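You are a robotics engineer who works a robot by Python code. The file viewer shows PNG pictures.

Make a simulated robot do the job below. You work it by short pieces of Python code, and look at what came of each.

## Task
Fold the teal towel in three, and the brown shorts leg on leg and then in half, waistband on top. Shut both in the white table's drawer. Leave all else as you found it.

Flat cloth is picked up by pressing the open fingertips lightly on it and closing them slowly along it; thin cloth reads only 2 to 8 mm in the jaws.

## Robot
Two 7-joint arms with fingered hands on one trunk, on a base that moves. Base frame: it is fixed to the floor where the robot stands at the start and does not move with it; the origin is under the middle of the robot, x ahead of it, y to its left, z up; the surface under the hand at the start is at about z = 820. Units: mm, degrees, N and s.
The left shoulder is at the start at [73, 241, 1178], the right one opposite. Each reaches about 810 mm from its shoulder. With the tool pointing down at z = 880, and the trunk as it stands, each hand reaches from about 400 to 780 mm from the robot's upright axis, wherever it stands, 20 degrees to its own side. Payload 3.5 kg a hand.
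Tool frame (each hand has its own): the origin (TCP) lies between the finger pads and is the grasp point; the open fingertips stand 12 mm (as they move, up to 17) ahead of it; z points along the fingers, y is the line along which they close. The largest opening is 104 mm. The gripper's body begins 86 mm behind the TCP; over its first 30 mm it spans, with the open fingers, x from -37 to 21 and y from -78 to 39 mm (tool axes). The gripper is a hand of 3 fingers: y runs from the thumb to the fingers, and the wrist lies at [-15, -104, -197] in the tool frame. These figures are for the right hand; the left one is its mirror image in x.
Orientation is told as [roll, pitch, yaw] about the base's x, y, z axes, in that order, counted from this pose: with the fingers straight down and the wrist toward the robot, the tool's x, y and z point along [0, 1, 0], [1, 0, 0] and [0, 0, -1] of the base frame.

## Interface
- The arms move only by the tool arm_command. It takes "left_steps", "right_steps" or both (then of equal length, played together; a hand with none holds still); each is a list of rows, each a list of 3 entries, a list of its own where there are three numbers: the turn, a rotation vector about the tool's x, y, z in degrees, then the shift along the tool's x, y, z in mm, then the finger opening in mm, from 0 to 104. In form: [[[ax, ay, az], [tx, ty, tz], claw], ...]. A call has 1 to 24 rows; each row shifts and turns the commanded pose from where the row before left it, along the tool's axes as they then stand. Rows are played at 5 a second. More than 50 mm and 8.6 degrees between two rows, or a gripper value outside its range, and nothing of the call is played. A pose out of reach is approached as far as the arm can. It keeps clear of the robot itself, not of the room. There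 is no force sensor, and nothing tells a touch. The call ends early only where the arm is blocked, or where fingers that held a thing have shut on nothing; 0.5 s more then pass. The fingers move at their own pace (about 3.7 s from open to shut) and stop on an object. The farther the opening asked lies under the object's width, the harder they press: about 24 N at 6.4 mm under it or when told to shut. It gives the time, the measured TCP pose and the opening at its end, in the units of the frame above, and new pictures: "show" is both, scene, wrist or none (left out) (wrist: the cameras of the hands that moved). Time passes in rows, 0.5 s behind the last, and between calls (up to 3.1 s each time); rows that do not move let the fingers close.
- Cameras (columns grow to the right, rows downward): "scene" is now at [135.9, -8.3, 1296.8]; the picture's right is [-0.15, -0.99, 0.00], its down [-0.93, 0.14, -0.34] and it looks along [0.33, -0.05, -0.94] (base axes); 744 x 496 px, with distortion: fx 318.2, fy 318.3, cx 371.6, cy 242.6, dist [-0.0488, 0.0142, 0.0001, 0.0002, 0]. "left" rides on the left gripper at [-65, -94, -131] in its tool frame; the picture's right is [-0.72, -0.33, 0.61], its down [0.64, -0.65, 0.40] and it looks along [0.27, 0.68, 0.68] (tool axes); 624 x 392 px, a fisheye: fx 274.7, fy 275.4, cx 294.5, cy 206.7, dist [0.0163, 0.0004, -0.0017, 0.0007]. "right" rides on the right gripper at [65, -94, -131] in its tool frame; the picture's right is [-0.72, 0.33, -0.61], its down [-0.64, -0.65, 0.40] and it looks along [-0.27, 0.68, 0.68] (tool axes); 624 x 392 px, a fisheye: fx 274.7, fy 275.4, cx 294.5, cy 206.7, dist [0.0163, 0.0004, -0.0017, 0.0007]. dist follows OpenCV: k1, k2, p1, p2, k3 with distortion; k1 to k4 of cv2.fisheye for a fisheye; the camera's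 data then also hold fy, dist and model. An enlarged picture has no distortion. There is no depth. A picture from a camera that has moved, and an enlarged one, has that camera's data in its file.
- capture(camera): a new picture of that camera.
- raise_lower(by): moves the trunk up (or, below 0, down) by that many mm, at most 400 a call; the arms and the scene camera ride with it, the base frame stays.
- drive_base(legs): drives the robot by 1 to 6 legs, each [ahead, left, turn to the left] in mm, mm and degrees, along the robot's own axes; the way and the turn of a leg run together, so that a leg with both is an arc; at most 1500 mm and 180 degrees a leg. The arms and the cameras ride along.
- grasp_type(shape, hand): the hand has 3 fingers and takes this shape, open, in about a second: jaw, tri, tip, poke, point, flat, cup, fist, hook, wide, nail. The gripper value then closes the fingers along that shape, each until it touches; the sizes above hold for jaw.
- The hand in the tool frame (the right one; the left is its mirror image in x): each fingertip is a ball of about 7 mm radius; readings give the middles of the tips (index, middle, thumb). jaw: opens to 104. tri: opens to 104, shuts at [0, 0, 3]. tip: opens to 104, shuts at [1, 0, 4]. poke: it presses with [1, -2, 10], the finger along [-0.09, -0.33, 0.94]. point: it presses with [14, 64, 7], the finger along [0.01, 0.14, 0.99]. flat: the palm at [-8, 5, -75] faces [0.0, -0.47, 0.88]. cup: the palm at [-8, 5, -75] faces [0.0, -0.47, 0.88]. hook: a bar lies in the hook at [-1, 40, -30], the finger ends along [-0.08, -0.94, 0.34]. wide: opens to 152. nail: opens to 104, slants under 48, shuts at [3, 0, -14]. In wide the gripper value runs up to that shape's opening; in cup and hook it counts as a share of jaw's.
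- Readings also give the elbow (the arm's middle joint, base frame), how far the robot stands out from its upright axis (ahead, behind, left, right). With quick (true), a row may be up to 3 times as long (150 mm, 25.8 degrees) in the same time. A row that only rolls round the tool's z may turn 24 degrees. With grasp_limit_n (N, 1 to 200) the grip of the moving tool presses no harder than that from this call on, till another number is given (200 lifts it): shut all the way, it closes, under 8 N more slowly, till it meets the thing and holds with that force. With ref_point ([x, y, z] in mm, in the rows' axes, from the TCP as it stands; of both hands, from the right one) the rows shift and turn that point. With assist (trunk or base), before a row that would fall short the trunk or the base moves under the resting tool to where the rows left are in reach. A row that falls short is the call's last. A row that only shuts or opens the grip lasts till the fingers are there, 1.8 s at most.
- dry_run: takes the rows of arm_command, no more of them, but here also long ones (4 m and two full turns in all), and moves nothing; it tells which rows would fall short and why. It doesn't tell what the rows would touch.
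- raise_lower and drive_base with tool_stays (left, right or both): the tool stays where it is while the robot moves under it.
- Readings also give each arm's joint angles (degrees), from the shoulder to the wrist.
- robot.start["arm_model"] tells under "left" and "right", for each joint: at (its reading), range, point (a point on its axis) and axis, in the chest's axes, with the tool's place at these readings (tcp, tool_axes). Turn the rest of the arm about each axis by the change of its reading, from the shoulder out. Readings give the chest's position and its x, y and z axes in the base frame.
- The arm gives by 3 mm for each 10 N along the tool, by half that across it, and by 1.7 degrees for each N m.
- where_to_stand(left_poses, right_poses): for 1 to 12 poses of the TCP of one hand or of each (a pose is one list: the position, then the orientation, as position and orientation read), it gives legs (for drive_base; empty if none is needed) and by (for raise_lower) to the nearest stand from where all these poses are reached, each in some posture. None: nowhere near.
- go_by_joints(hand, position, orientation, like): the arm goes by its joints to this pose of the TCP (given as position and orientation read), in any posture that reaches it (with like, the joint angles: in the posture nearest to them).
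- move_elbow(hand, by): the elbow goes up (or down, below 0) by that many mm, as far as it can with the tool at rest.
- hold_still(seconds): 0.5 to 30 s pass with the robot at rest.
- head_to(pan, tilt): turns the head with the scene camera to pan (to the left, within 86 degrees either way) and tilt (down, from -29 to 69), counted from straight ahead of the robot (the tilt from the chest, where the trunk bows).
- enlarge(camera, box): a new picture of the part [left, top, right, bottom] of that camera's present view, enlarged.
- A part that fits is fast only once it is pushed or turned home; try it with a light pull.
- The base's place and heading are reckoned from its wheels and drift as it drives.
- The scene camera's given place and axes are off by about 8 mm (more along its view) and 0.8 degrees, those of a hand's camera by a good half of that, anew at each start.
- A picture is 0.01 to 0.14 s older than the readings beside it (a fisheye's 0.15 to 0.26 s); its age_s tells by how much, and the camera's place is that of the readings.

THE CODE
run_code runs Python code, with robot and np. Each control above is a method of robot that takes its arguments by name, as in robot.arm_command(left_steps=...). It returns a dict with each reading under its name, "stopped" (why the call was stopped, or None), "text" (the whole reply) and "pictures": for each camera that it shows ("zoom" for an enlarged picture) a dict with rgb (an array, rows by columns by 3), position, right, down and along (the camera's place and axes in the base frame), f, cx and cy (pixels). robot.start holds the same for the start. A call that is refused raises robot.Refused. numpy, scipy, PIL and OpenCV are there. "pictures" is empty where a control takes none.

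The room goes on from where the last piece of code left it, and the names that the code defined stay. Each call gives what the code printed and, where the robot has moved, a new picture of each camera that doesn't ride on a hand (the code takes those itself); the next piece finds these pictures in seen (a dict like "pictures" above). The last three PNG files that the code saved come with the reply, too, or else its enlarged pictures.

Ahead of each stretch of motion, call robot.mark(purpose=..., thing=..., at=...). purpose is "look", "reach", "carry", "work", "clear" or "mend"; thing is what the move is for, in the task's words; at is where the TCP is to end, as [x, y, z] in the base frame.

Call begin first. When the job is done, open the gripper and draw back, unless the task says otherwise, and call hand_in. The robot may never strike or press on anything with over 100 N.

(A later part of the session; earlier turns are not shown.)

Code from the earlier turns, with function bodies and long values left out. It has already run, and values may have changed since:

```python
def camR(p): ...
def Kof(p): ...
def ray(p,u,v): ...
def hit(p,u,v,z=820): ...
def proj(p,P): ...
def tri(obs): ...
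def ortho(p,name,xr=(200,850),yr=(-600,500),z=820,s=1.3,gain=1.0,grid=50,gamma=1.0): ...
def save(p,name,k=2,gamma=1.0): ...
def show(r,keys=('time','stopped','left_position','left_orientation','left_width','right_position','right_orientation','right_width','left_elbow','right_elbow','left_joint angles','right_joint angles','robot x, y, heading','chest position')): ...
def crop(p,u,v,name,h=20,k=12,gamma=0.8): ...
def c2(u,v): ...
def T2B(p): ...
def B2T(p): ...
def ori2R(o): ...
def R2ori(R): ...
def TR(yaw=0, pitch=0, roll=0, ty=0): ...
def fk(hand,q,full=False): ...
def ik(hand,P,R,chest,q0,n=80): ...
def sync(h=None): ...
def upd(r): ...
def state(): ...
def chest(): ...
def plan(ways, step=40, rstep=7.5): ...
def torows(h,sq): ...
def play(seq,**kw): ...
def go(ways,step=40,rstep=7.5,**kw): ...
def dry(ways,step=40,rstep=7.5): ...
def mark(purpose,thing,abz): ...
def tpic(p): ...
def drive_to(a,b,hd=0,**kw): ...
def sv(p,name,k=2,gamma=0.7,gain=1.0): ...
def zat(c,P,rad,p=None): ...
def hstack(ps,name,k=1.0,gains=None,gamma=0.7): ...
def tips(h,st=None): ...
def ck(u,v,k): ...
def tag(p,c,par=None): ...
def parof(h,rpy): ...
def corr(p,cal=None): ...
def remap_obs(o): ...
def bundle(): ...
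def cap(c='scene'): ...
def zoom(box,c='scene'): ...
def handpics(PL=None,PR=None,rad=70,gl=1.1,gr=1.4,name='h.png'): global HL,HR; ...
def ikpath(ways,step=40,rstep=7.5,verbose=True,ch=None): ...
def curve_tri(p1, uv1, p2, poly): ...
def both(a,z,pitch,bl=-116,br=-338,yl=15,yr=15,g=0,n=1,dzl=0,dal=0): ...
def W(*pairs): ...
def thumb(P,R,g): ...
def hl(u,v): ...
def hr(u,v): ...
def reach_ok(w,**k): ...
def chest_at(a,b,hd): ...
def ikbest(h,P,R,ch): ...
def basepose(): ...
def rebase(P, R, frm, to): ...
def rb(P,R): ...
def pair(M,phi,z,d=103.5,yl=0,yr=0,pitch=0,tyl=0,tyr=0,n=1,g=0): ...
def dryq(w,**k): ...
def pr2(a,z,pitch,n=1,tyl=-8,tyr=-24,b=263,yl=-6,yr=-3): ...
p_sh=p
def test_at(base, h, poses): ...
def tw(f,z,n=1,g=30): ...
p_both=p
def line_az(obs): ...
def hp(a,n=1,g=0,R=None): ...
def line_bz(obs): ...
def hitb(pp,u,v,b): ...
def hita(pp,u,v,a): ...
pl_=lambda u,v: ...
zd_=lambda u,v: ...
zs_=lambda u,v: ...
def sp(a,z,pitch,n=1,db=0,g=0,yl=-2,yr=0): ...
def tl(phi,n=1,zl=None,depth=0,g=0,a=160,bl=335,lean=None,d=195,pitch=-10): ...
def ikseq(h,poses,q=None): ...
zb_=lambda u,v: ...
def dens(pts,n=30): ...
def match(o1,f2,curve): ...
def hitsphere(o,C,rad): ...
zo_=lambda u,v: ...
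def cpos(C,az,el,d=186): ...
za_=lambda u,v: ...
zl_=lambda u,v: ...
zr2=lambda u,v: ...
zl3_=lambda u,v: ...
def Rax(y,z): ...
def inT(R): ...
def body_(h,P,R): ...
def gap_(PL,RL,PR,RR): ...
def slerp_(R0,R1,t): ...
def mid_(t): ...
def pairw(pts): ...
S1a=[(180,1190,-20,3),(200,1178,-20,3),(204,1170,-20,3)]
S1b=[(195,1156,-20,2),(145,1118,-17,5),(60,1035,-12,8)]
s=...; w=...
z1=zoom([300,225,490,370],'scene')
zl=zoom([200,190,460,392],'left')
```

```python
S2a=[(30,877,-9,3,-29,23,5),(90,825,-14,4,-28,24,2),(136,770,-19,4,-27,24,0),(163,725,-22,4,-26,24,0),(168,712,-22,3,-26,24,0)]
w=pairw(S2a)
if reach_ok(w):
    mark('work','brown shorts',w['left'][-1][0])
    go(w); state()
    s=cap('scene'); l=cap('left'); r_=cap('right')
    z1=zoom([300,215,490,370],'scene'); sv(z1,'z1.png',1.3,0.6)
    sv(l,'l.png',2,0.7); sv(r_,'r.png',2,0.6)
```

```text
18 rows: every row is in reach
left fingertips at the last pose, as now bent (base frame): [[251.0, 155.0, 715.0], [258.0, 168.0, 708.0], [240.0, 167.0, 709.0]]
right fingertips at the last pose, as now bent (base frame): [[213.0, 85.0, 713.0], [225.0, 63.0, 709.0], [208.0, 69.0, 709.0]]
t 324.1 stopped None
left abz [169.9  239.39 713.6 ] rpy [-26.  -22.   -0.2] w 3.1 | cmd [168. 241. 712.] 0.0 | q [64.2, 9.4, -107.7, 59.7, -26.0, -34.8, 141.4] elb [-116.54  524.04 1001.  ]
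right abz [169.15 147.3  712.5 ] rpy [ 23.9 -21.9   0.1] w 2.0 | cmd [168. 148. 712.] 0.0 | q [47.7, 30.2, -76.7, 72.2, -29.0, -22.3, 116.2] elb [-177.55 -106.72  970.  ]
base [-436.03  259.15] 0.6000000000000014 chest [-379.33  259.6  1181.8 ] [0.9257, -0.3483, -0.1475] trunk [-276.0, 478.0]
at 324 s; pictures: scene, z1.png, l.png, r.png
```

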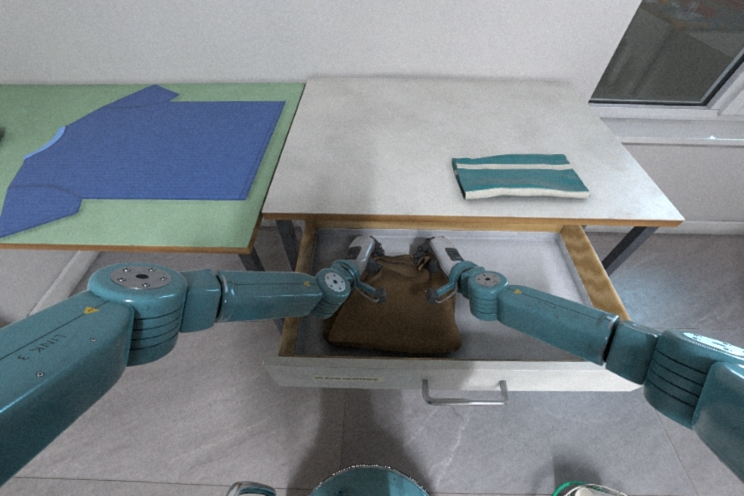

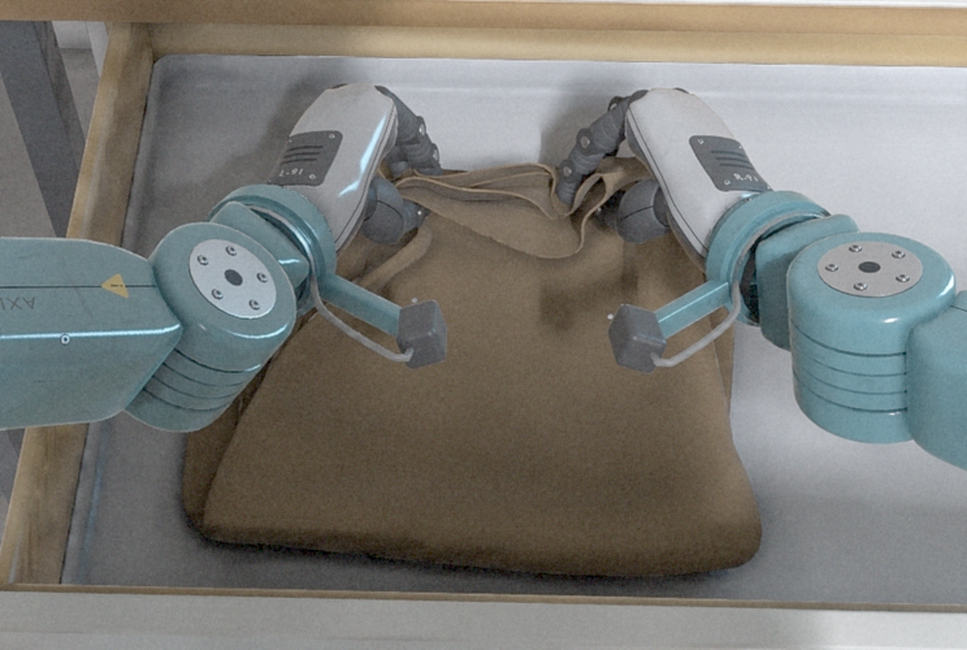

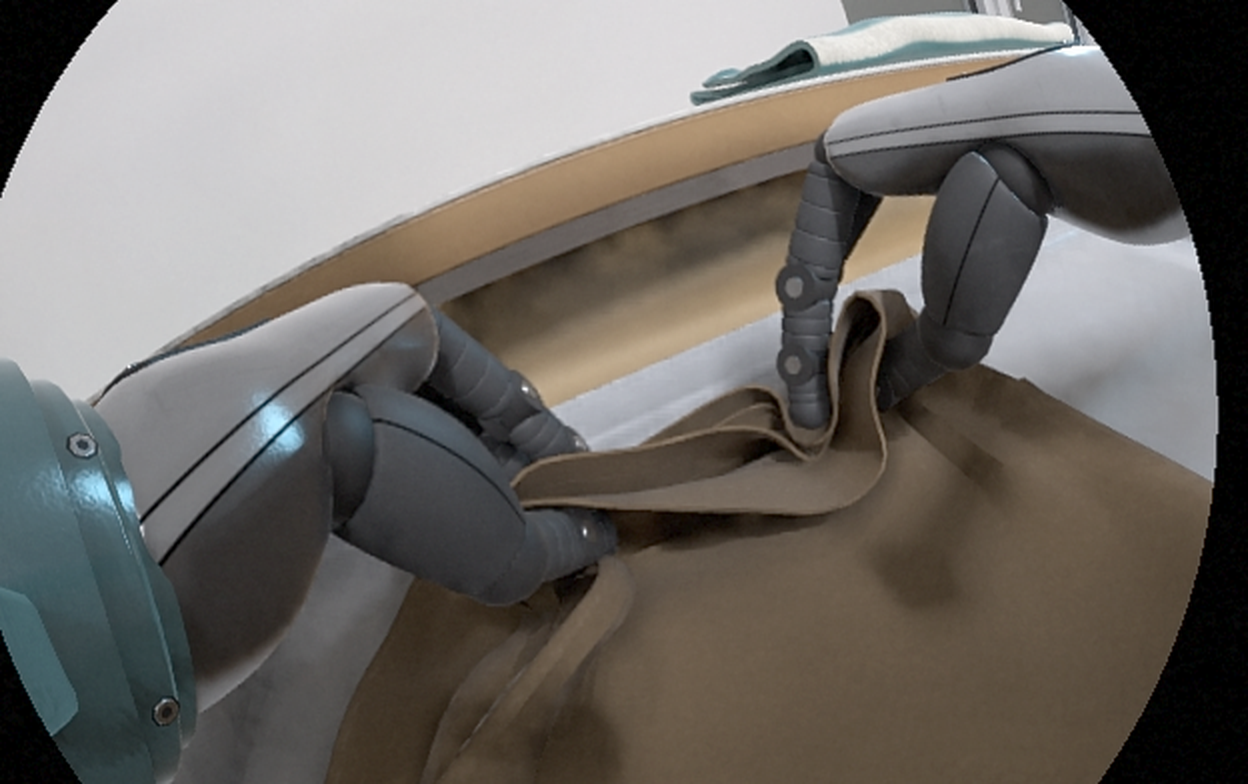

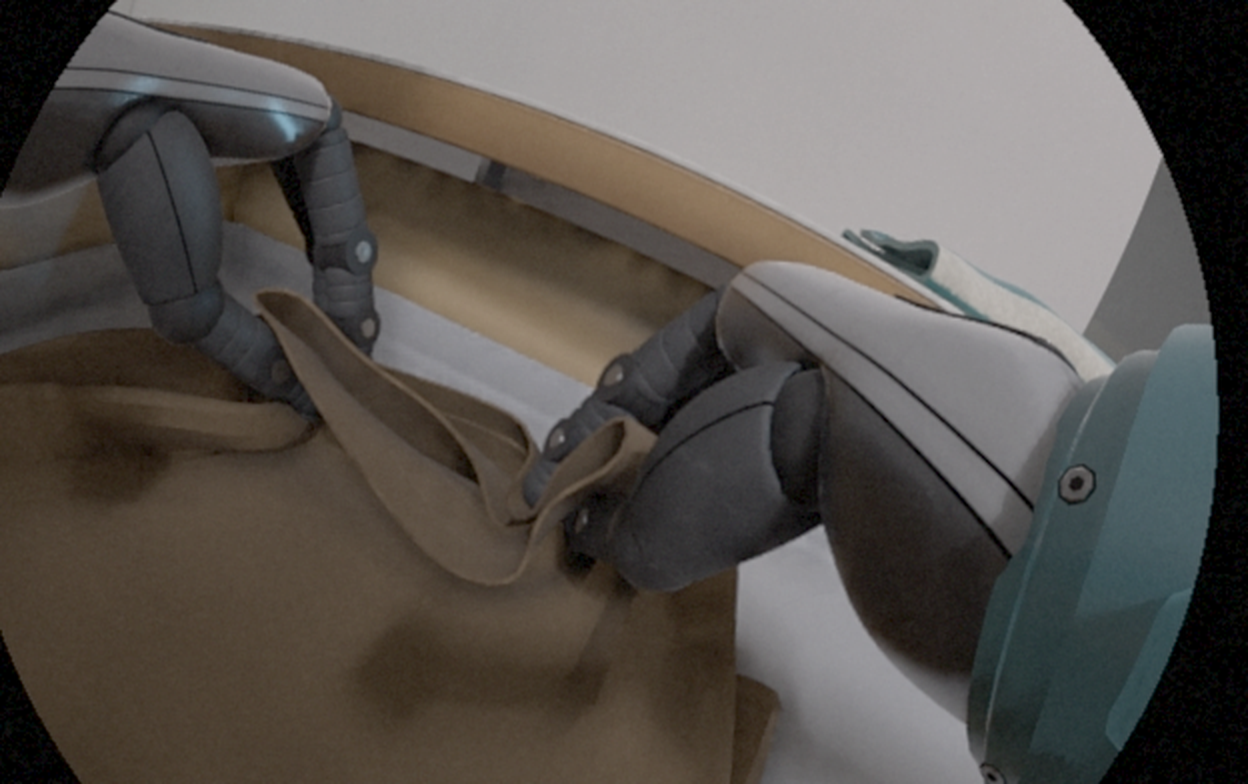

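```python
state()
z1=zoom([300,215,490,370],'scene')
ortho(z1,'o1.png',(-100,280),(40,430),700,2.4,1.2,50,0.7)
print(tips('left'),tips('right'))
```

```text
t 324.1 stopped None
left abz [169.9  239.39 713.6 ] rpy [-26.  -22.   -0.2] w 3.1 | cmd [168. 241. 712.] 0.0 | q [64.2, 9.4, -107.7, 59.7, -26.0, -34.8, 141.4] elb [-116.54  524.04 1001.  ]
right abz [169.15 147.3  712.5 ] rpy [ 23.9 -21.9   0.1] w 2.0 | cmd [168. 148. 712.] 0.0 | q [47.7, 30.2, -76.7, 72.2, -29.0, -22.3, 116.2] elb [-177.55 -106.72  970.  ]
base [-436.03  259.15] 0.6000000000000014 chest [-379.33  259.6  1181.8 ] [0.9257, -0.3483, -0.1475] trunk [-276.0, 478.0]
[[178.93 233.42 715.22]
 [180.39 248.03 707.98]
 [165.45 240.67 709.93]] [[169.46 155.78 714.09]
 [188.09 140.27 708.84]
 [169.32 138.85 709.7 ]]
at 324 s; pictures: o1.png
```

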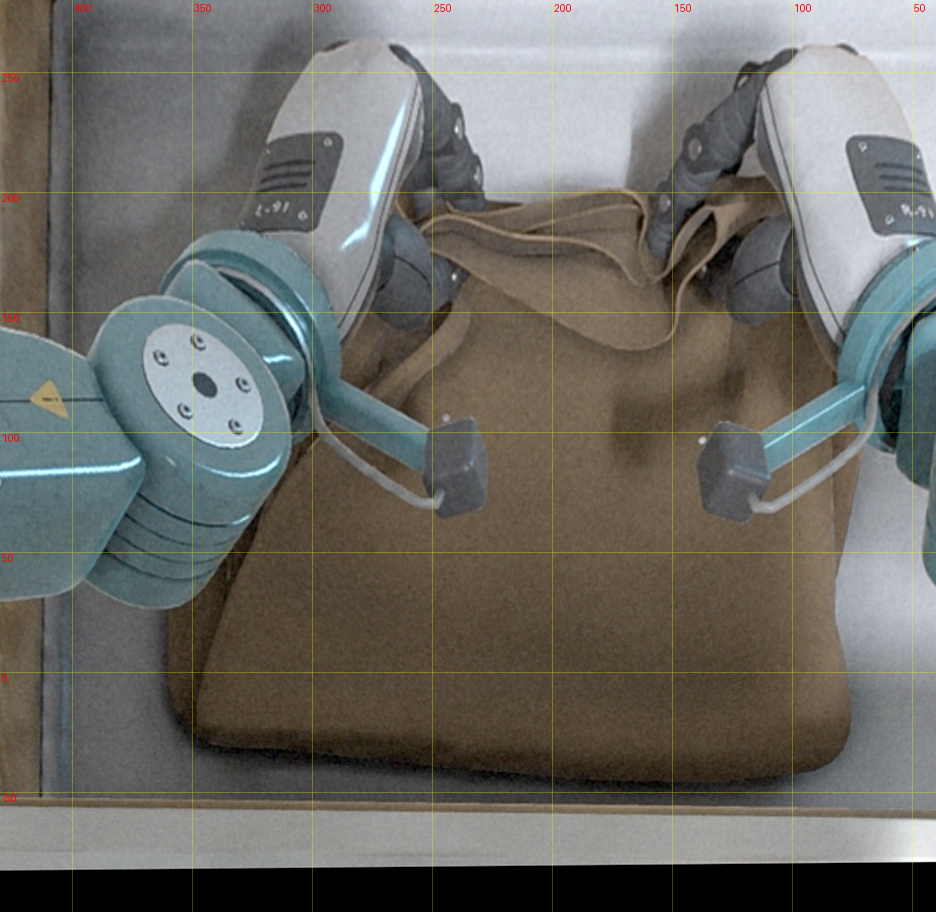

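```python
RLr=TR(0,-34,0,-22); RRr=TR(0,-34,0,22)
PL=thumb([166,243,708],RLr,32); PR=thumb([168,138,708],RRr,32)
print(PL,PR,gap_(PL,RLr,PR,RRr))
for h,P,R in (('left',PL,RLr),('right',PR,RRr)):
    m=1 if h=='right' else -1
    print(h,'wrist',P+inT(R)@np.array([-15*m,-104,-197]),'cam',P+inT(R)@np.array([65*m,-94,-131]),'pip',P+inT(R)@np.array([0,55,-38]))
w={'left':[(PL,RLr,32,8),(PL,RLr,32,2)],'right':[(PR,RRr,32,8),(PR,RRr,32,2)]}
ikpath(w)
if reach_ok(w):
    mark('clear','brown shorts',PL)
    go(w); state()
    s=cap('scene'); l=cap('left'); r_=cap('right')
    z1=zoom([300,215,490,370],'scene'); sv(z1,'z1.png',1.3,0.6)
    sv(l,'l.png',2,0.7); sv(r_,'r.png',2,0.6)
```

```text
[184.19 243.94 723.06] [186.19 137.06 723.06] (np.float64(28.5), 0, 0)
left wrist [ -1.03 331.64 811.68] cam [ 24.72 232.74 791.38] pip [210.08 258.17 783.03]
right wrist [  0.97  49.36 811.68] cam [ 26.72 148.26 791.38] pip [212.08 122.83 783.03]
left worst 0.2 q [  61.04    6.75 -107.79   55.15  -39.66  -43.86  145.77] elbow [-126.14  510.09  987.77]
right worst 0.1 q [ 37.38  25.64 -60.29  67.64 -64.58 -19.49 131.08] elbow [-208.11  -87.79  938.32]
10 rows: every row is in reach
left fingertips at the last pose, as now bent (base frame): [[267.0, 152.0, 727.0], [274.0, 165.0, 722.0], [257.0, 163.0, 719.0]]
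right fingertips at the last pose, as now bent (base frame): [[227.0, 68.0, 724.0], [239.0, 46.0, 724.0], [221.0, 52.0, 720.0]]
t 327.0 stopped None
left abz [186.47 243.93 723.8 ] rpy [-21.9 -34.   -0.1] w 30.3 | cmd [184.19 243.94 723.06] 32.0 | q [60.8, 6.7, -106.9, 54.8, -40.0, -43.3, 145.2] elb [-126.03  509.69  987.  ]
right abz [187.25 136.68 722.7 ] rpy [ 21.7 -33.9   0.3] w 31.6 | cmd [186.19 137.06 723.06] 32.0 | q [38.7, 26.2, -62.6, 67.5, -63.8, -20.3, 132.1] elb [-203.31  -89.83  942.  ]
base [-436.03  259.15] 0.6000000000000014 chest [-379.01  259.62 1181.4 ] [0.9256, -0.3483, -0.148] trunk [-276.0, 478.0]
at 327 s; pictures: scene, z1.png, l.png, r.png
```

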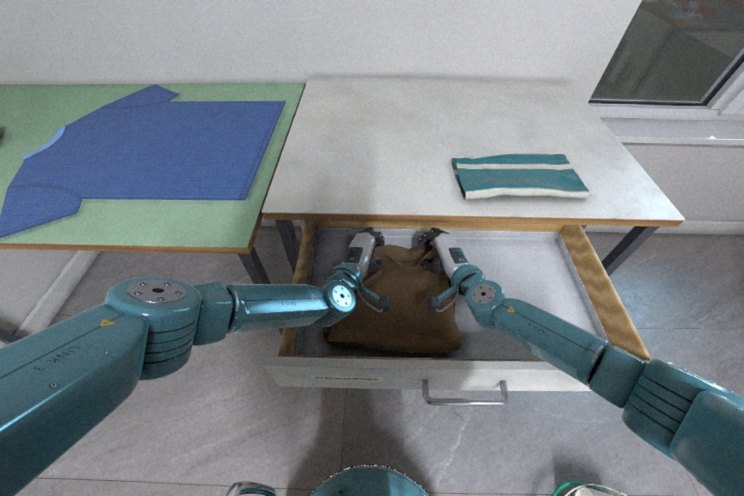

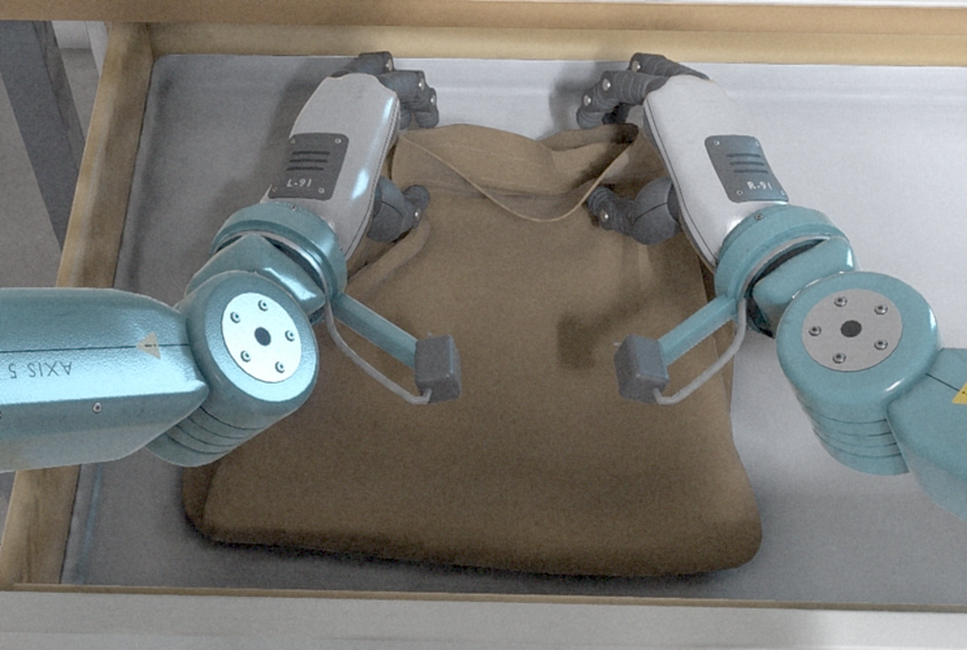

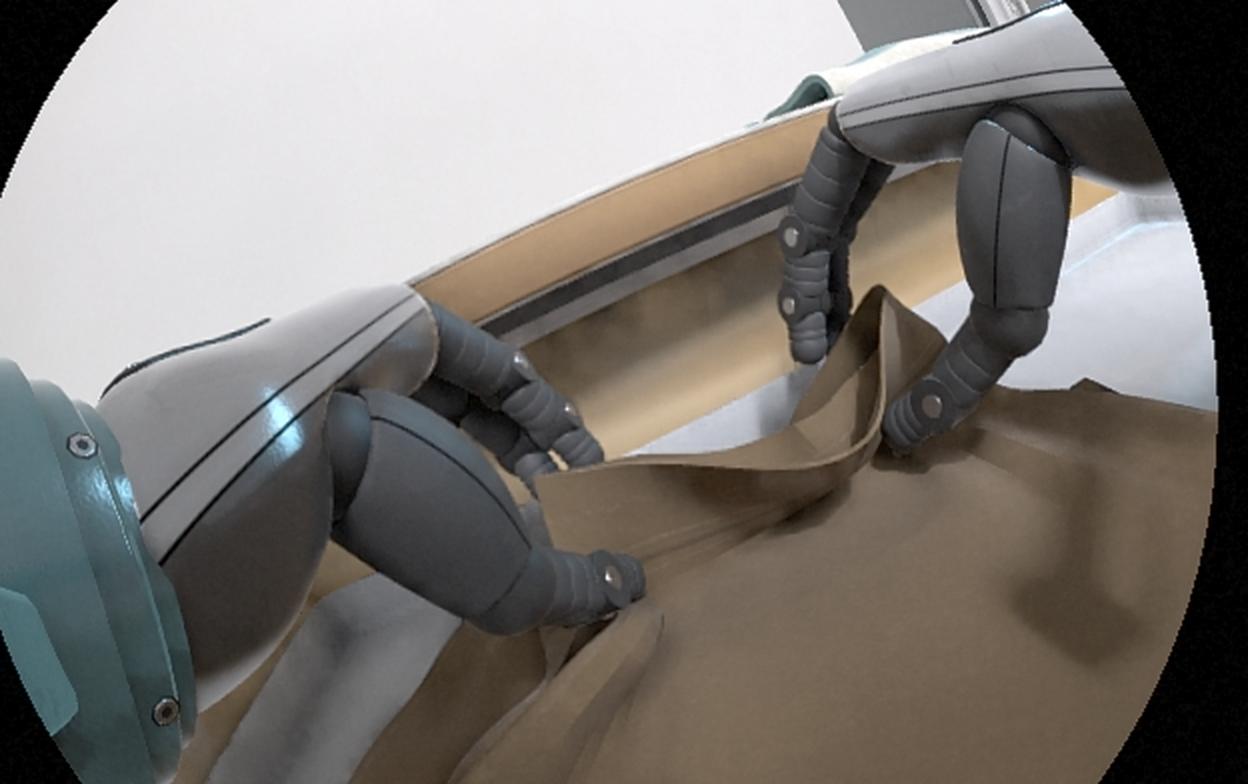

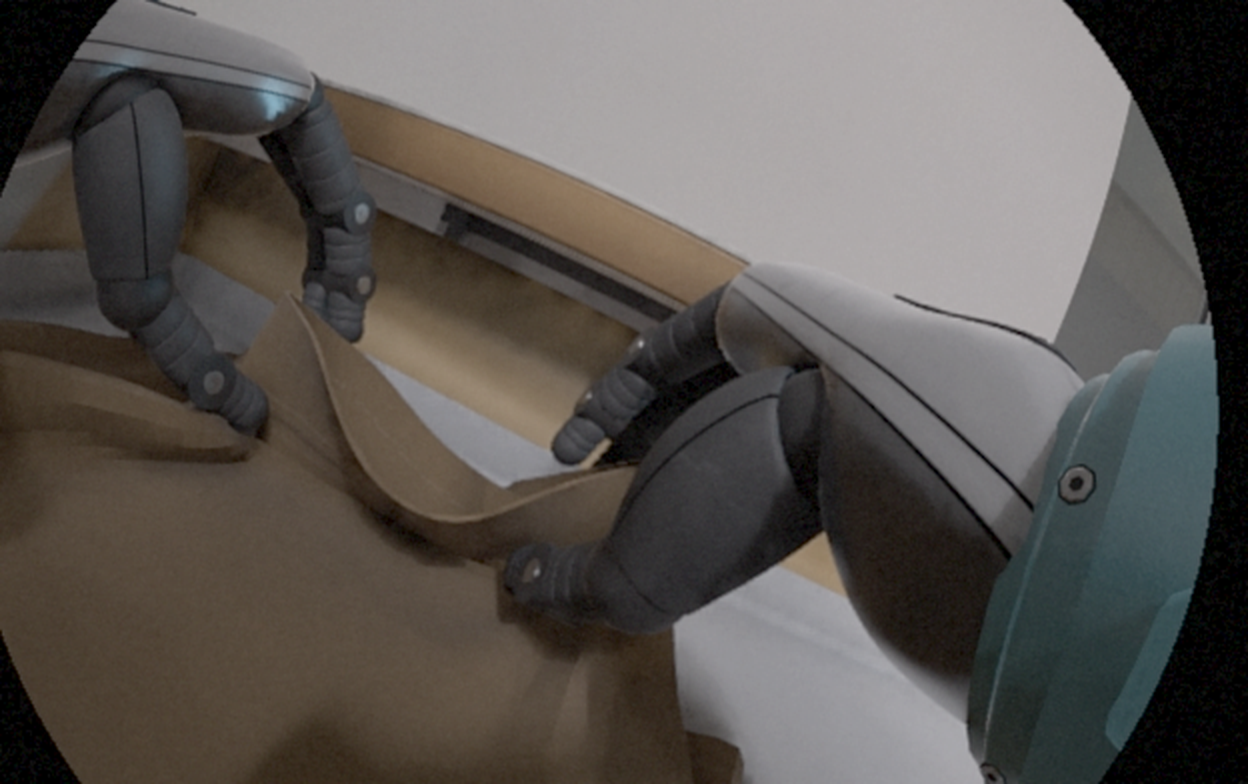

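```python
PL2=PL+[-12,14,32]; PR2=PR+[-12,-6,32]
w={'left':[(PL+[-4,4,14],RLr,32,2),(PL2,RLr,32,3)],'right':[(PR+[-4,-2,14],RRr,32,2),(PR2,RRr,32,3)]}
if reach_ok(w):
    mark('clear','brown shorts',PL2)
    go(w); state()
    s=cap('scene'); l=cap('left'); r_=cap('right')
    z1=zoom([300,215,490,370],'scene'); sv(z1,'z1.png',1.3,0.6)
    sv(l,'l.png',2,0.7); sv(r_,'r.png',2,0.6)
```

```text
5 rows: every row is in reach
left fingertips at the last pose, as now bent (base frame): [[270.0, 164.0, 768.0], [279.0, 177.0, 762.0], [237.0, 183.0, 740.0]]
right fingertips at the last pose, as now bent (base frame): [[232.0, 59.0, 767.0], [229.0, 43.0, 761.0], [194.0, 67.0, 739.0]]
t 328.6 stopped None
left abz [173.79 257.7  756.  ] rpy [-21.9 -34.   -0.1] w 30.3 | cmd [172.19 257.94 755.06] 32.0 | q [64.6, 14.2, -107.2, 70.4, -33.9, -48.7, 138.1] elb [-117.67  549.32 1005.  ]
right abz [174.71 130.58 754.9 ] rpy [ 21.7 -33.9   0.3] w 31.6 | cmd [174.19 131.06 755.06] 32.0 | q [40.2, 33.0, -66.1, 79.6, -48.2, -25.3, 120.3] elb [-206.92 -122.28  957.  ]
base [-436.03  259.15] 0.6000000000000014 chest [-379.07  259.49 1181.5 ] [0.9257, -0.3483, -0.1478] trunk [-276.0, 478.0]
at 329 s; pictures: scene, z1.png, l.png, r.png
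```

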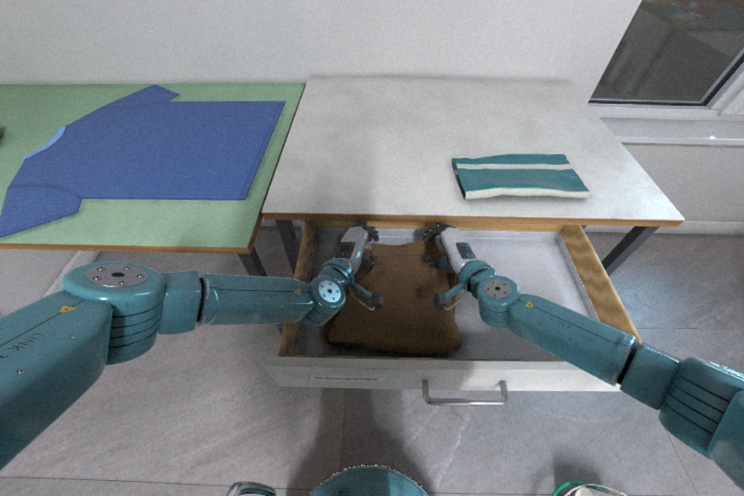

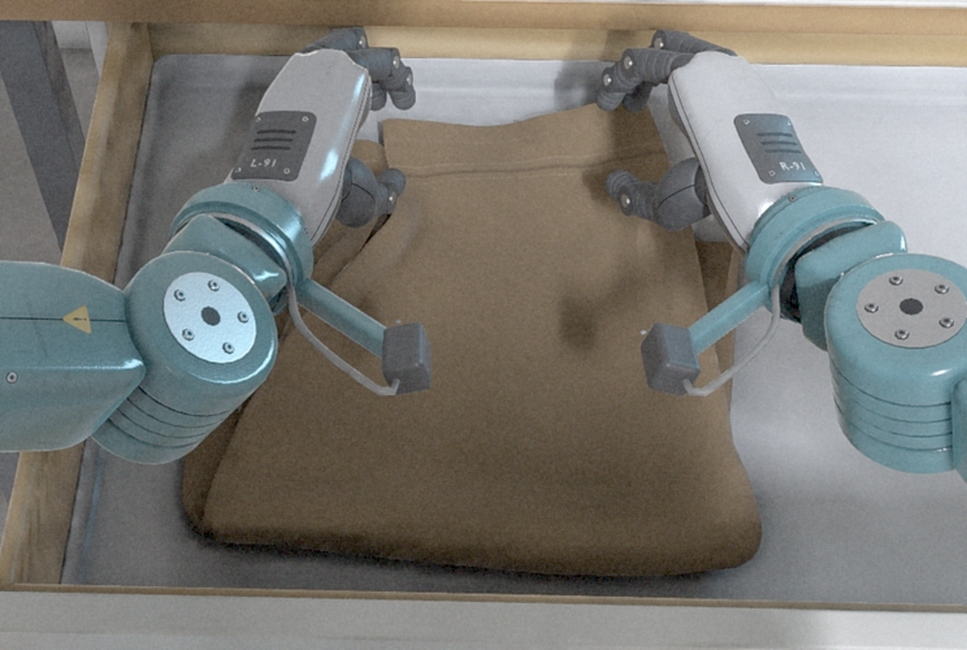

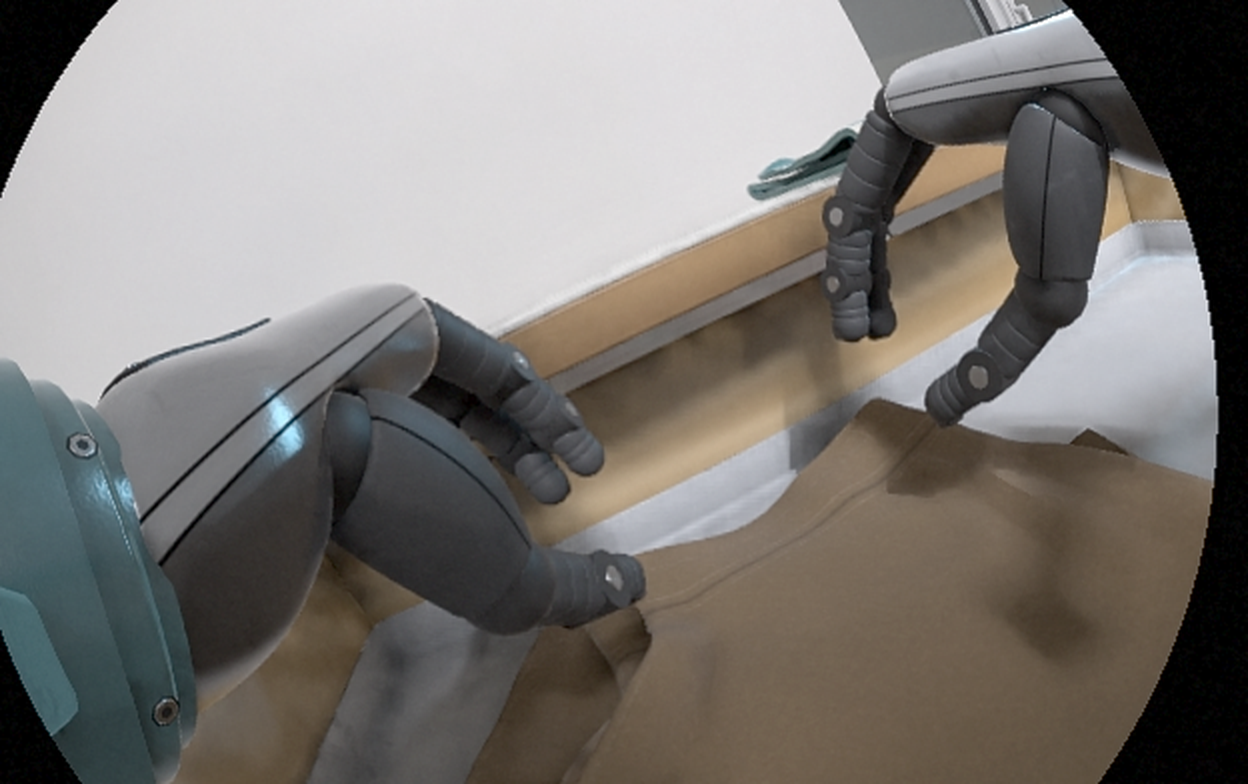

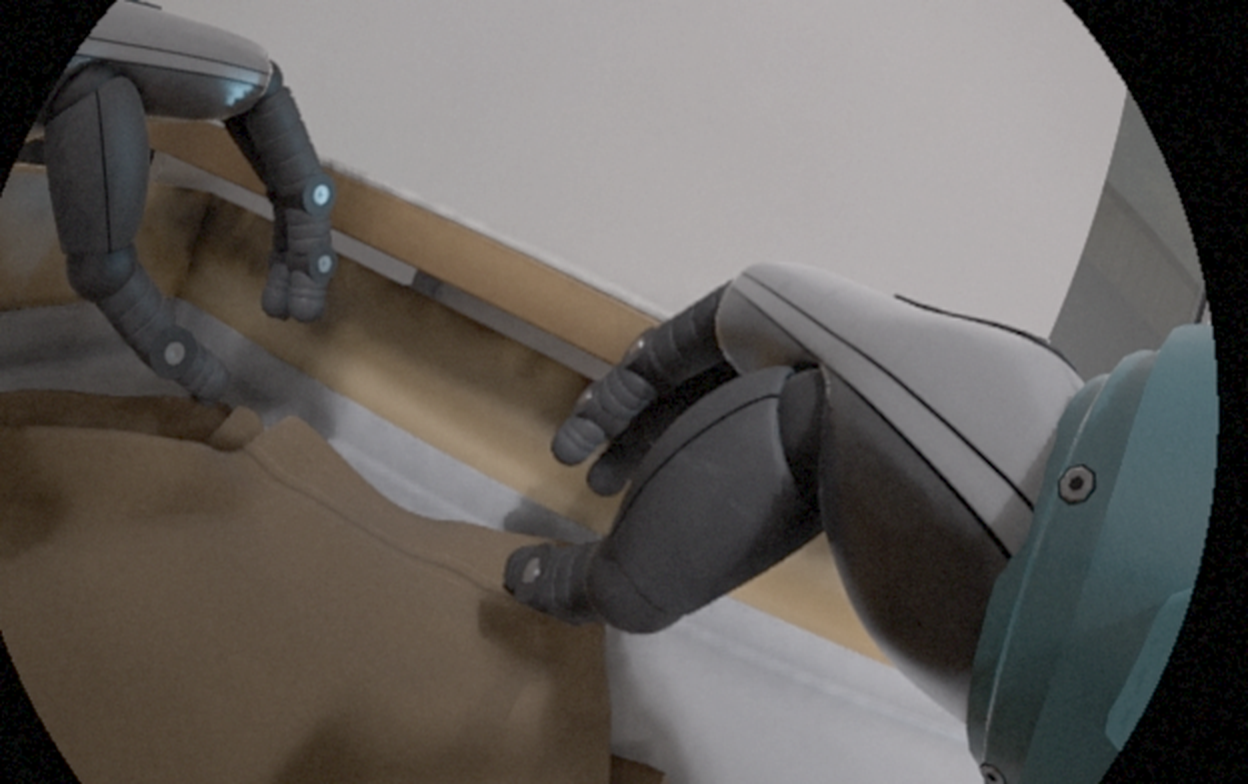

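```python
for base in [(-365,115,-15),(-365,115,-20),(-365,115,-25)]:
    print(base)
    for h,b0,ty in (('left',-8,-4),('right',-198,4)):
        poses=[(np.array([285,b0,880.]),TR(0,-6,0,ty)),(np.array([288,b0,831.]),TR(0,-4,0,ty)),(np.array([200,b0+33,840.]),TR(0,-10,0,ty)),(np.array([90,b0+33,765.]),TR(0,-12,0,ty)),(np.array([50,b0+33,695.]),TR(0,-8,0,ty))]
        print(h,test_at(base,h,poses))
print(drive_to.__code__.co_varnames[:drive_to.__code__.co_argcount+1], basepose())
```

```text
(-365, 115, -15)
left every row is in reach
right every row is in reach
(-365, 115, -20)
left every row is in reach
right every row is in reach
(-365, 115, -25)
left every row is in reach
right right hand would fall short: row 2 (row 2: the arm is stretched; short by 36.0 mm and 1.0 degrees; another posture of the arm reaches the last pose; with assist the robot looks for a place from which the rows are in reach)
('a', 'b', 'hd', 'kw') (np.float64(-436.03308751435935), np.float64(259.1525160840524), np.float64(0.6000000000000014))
at 329 s; pictures: scene
```

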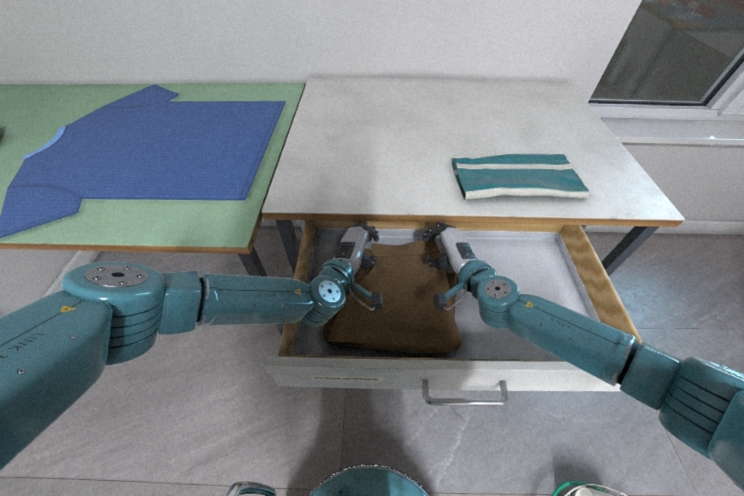

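```python
RLt=TR(14.6,-10,0,-4); RRt=TR(14.6,-10,0,4)
w={'left':[(np.array([152,272,815.]),slerp_(RLr,RLt,.3),36,3),(np.array([160,290,872.]),slerp_(RLr,RLt,.7),40,3),(np.array([195,298,905.]),RLt,42,3)],
   'right':[(np.array([152,122,815.]),slerp_(RRr,RRt,.3),36,3),(np.array([170,115,875.]),slerp_(RRr,RRt,.7),40,3),(np.array([240,114,905.]),RRt,42,3)]}
if reach_ok(w):
    mark('clear','brown shorts',w['left'][-1][0])
    go(w); state()
    s=cap('scene')
    z1=zoom([300,215,490,370],'scene'); sv(z1,'z1.png',1.3,0.6)
    ortho(z1,'o1.png',(-100,280),(40,430),697,2.4,1.2,50,0.7)
    l=cap('left'); r_=cap('right'); sv(r_,'r.png',2,0.6)
```

```text
9 rows: every row is in reach
left fingertips at the last pose, as now bent (base frame): [[312.0, 198.0, 906.0], [314.0, 215.0, 905.0], [267.0, 209.0, 899.0]]
right fingertips at the last pose, as now bent (base frame): [[290.0, 24.0, 905.0], [288.0, 7.0, 904.0], [243.0, 23.0, 898.0]]
t 330.9 stopped None
left abz [196.25 296.85 906.3 ] rpy [-3.9 -9.8 14.4] w 41.1 | cmd [195. 298. 905.] 42.0 | q [88.5, 12.2, -94.7, 81.1, 33.8, -76.9, 94.2] elb [ -65.27  538.37 1125.  ]
right abz [242.24 114.84 905.  ] rpy [  3.8 -10.2  14.8] w 41.1 | cmd [240. 114. 905.] 42.0 | q [91.9, 33.5, -98.9, 78.3, 53.9, -37.5, 51.6] elb [ -92.34 -122.21 1145.  ]
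base [-436.03  259.15] 0.6000000000000014 chest [-379.42  259.57 1182.4 ] [0.9258, -0.3483, -0.147] trunk [-276.0, 478.0]
at 331 s; pictures: scene, z1.png, o1.png, r.png
```

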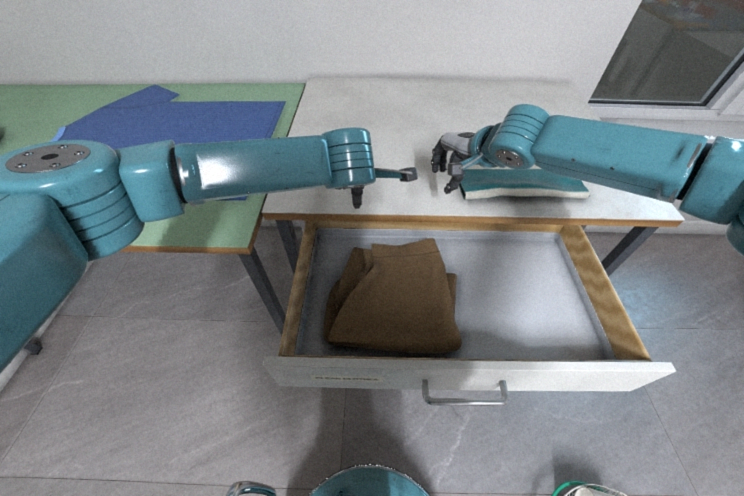

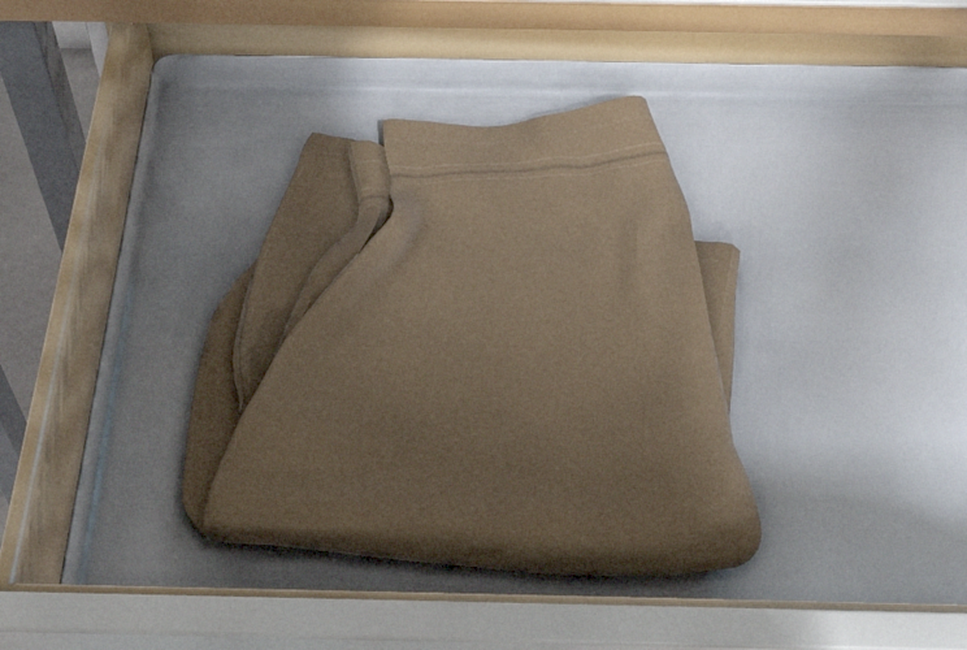

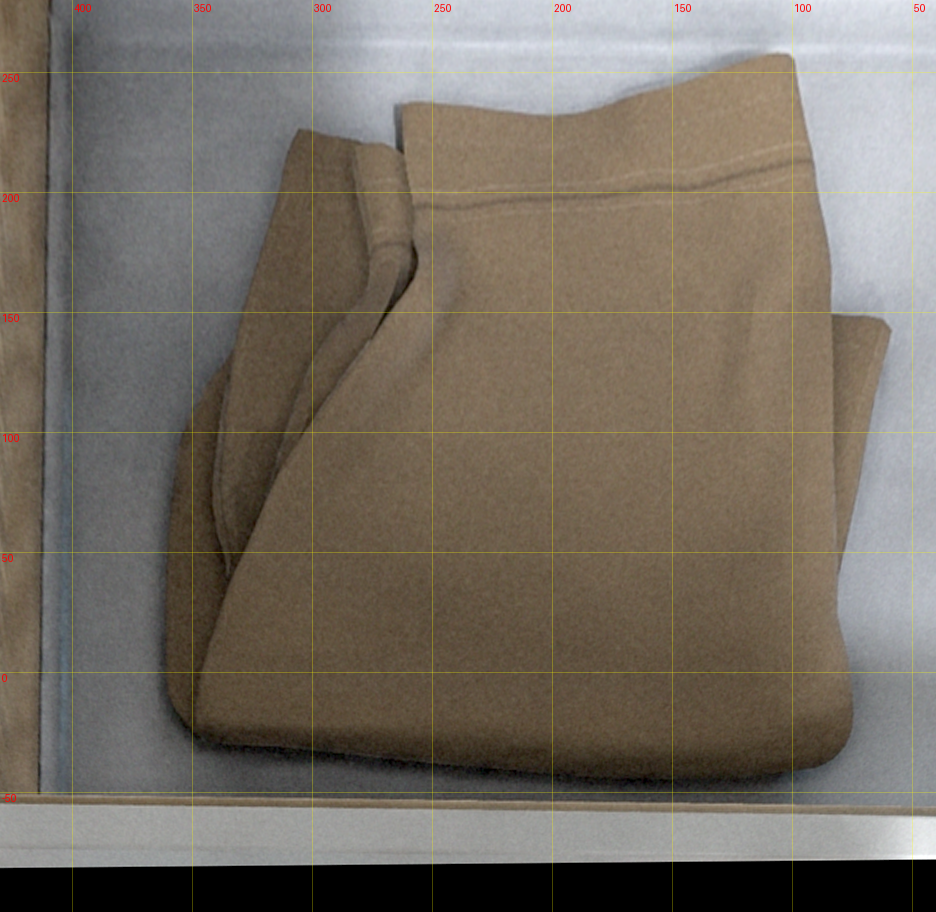

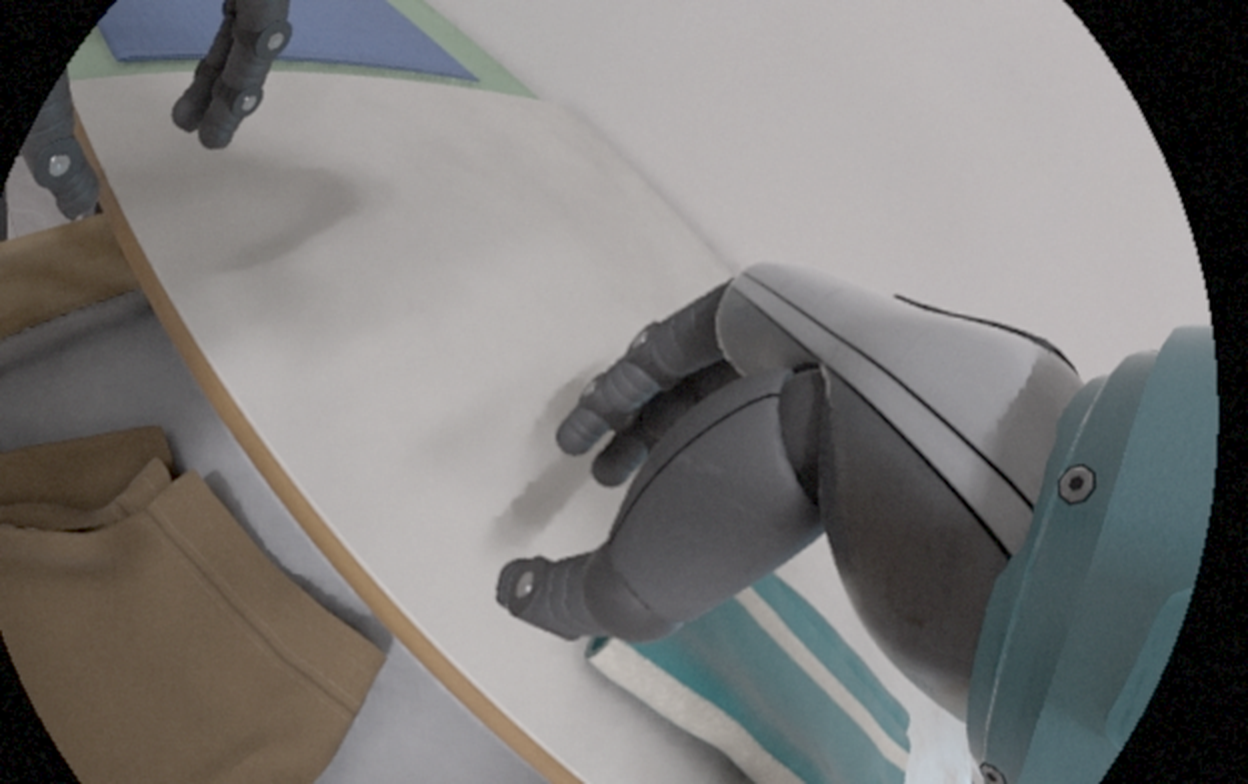

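```python
import os,glob,time
fs=sorted(glob.glob('*.png'),key=os.path.getmtime)
print(os.getcwd(),[(f,int(time.time()-os.path.getmtime(f))) for f in fs])
p0=robot.start['pictures']['scene']
sv(p0,'st.png',1.6,0.8)
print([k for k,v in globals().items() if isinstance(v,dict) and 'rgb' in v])
```

```text
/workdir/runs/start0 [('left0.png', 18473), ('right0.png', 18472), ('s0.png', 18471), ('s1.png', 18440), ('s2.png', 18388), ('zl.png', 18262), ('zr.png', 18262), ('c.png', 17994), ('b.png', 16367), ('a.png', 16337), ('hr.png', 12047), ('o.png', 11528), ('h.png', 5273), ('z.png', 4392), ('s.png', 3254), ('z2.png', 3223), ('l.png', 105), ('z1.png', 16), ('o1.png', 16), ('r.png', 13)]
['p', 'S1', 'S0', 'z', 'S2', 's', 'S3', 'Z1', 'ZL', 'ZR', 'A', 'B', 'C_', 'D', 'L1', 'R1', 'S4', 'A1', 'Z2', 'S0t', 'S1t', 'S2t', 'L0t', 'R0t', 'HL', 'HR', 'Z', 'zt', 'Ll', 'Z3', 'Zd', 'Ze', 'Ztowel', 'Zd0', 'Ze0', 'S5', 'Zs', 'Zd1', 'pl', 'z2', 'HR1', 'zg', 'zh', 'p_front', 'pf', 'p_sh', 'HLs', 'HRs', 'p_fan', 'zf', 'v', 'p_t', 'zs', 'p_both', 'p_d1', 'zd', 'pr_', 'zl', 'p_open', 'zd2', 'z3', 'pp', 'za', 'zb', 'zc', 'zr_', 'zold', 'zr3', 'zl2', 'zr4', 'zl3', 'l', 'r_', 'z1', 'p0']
at 331 s; pictures: st.png
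```

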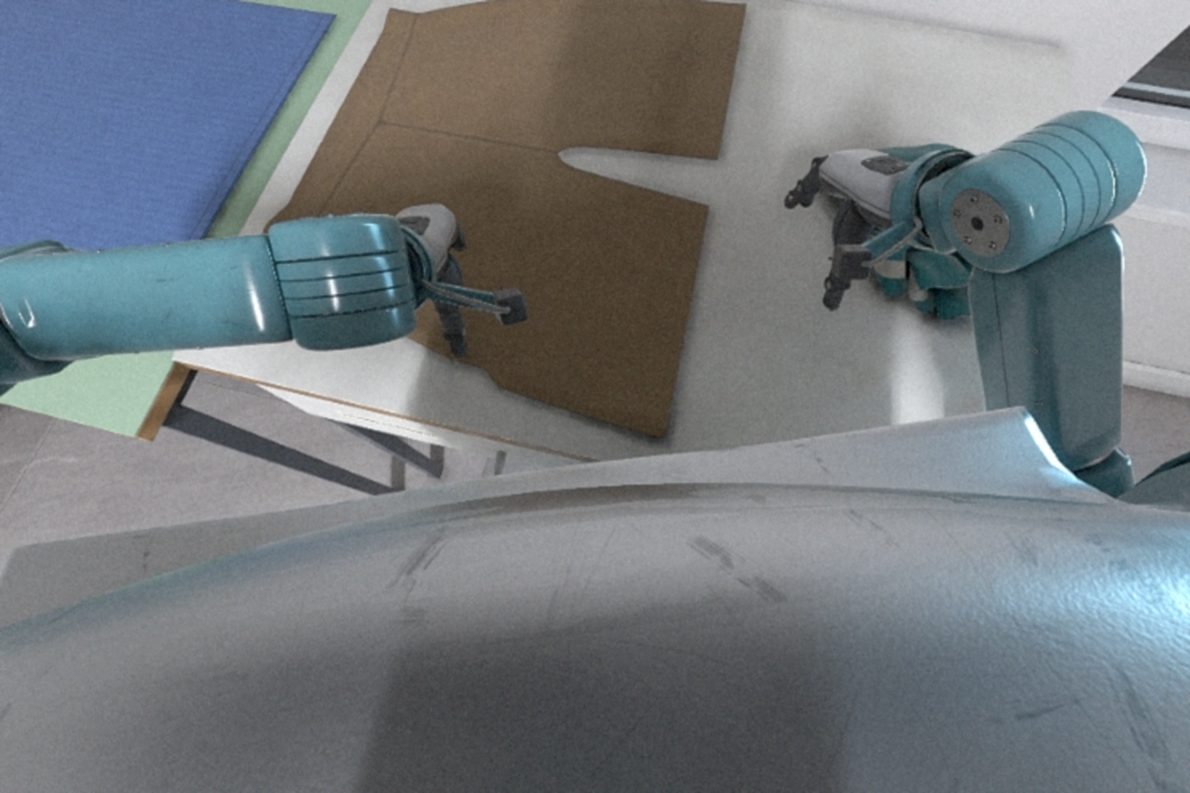

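```python
ortho(p0,'f0.png',(180,940),(-150,560),823,1.2,1.2,50,0.7)
ortho(p_sh,'f1.png',(180,940),(-150,560),823,1.2,1.2,50,0.7)
ortho(p_both,'f2.png',(180,940),(-300,560),823,1.1,1.2,50,0.7)
```

```text
at 331 s; pictures: f0.png, f1.png, f2.png
```

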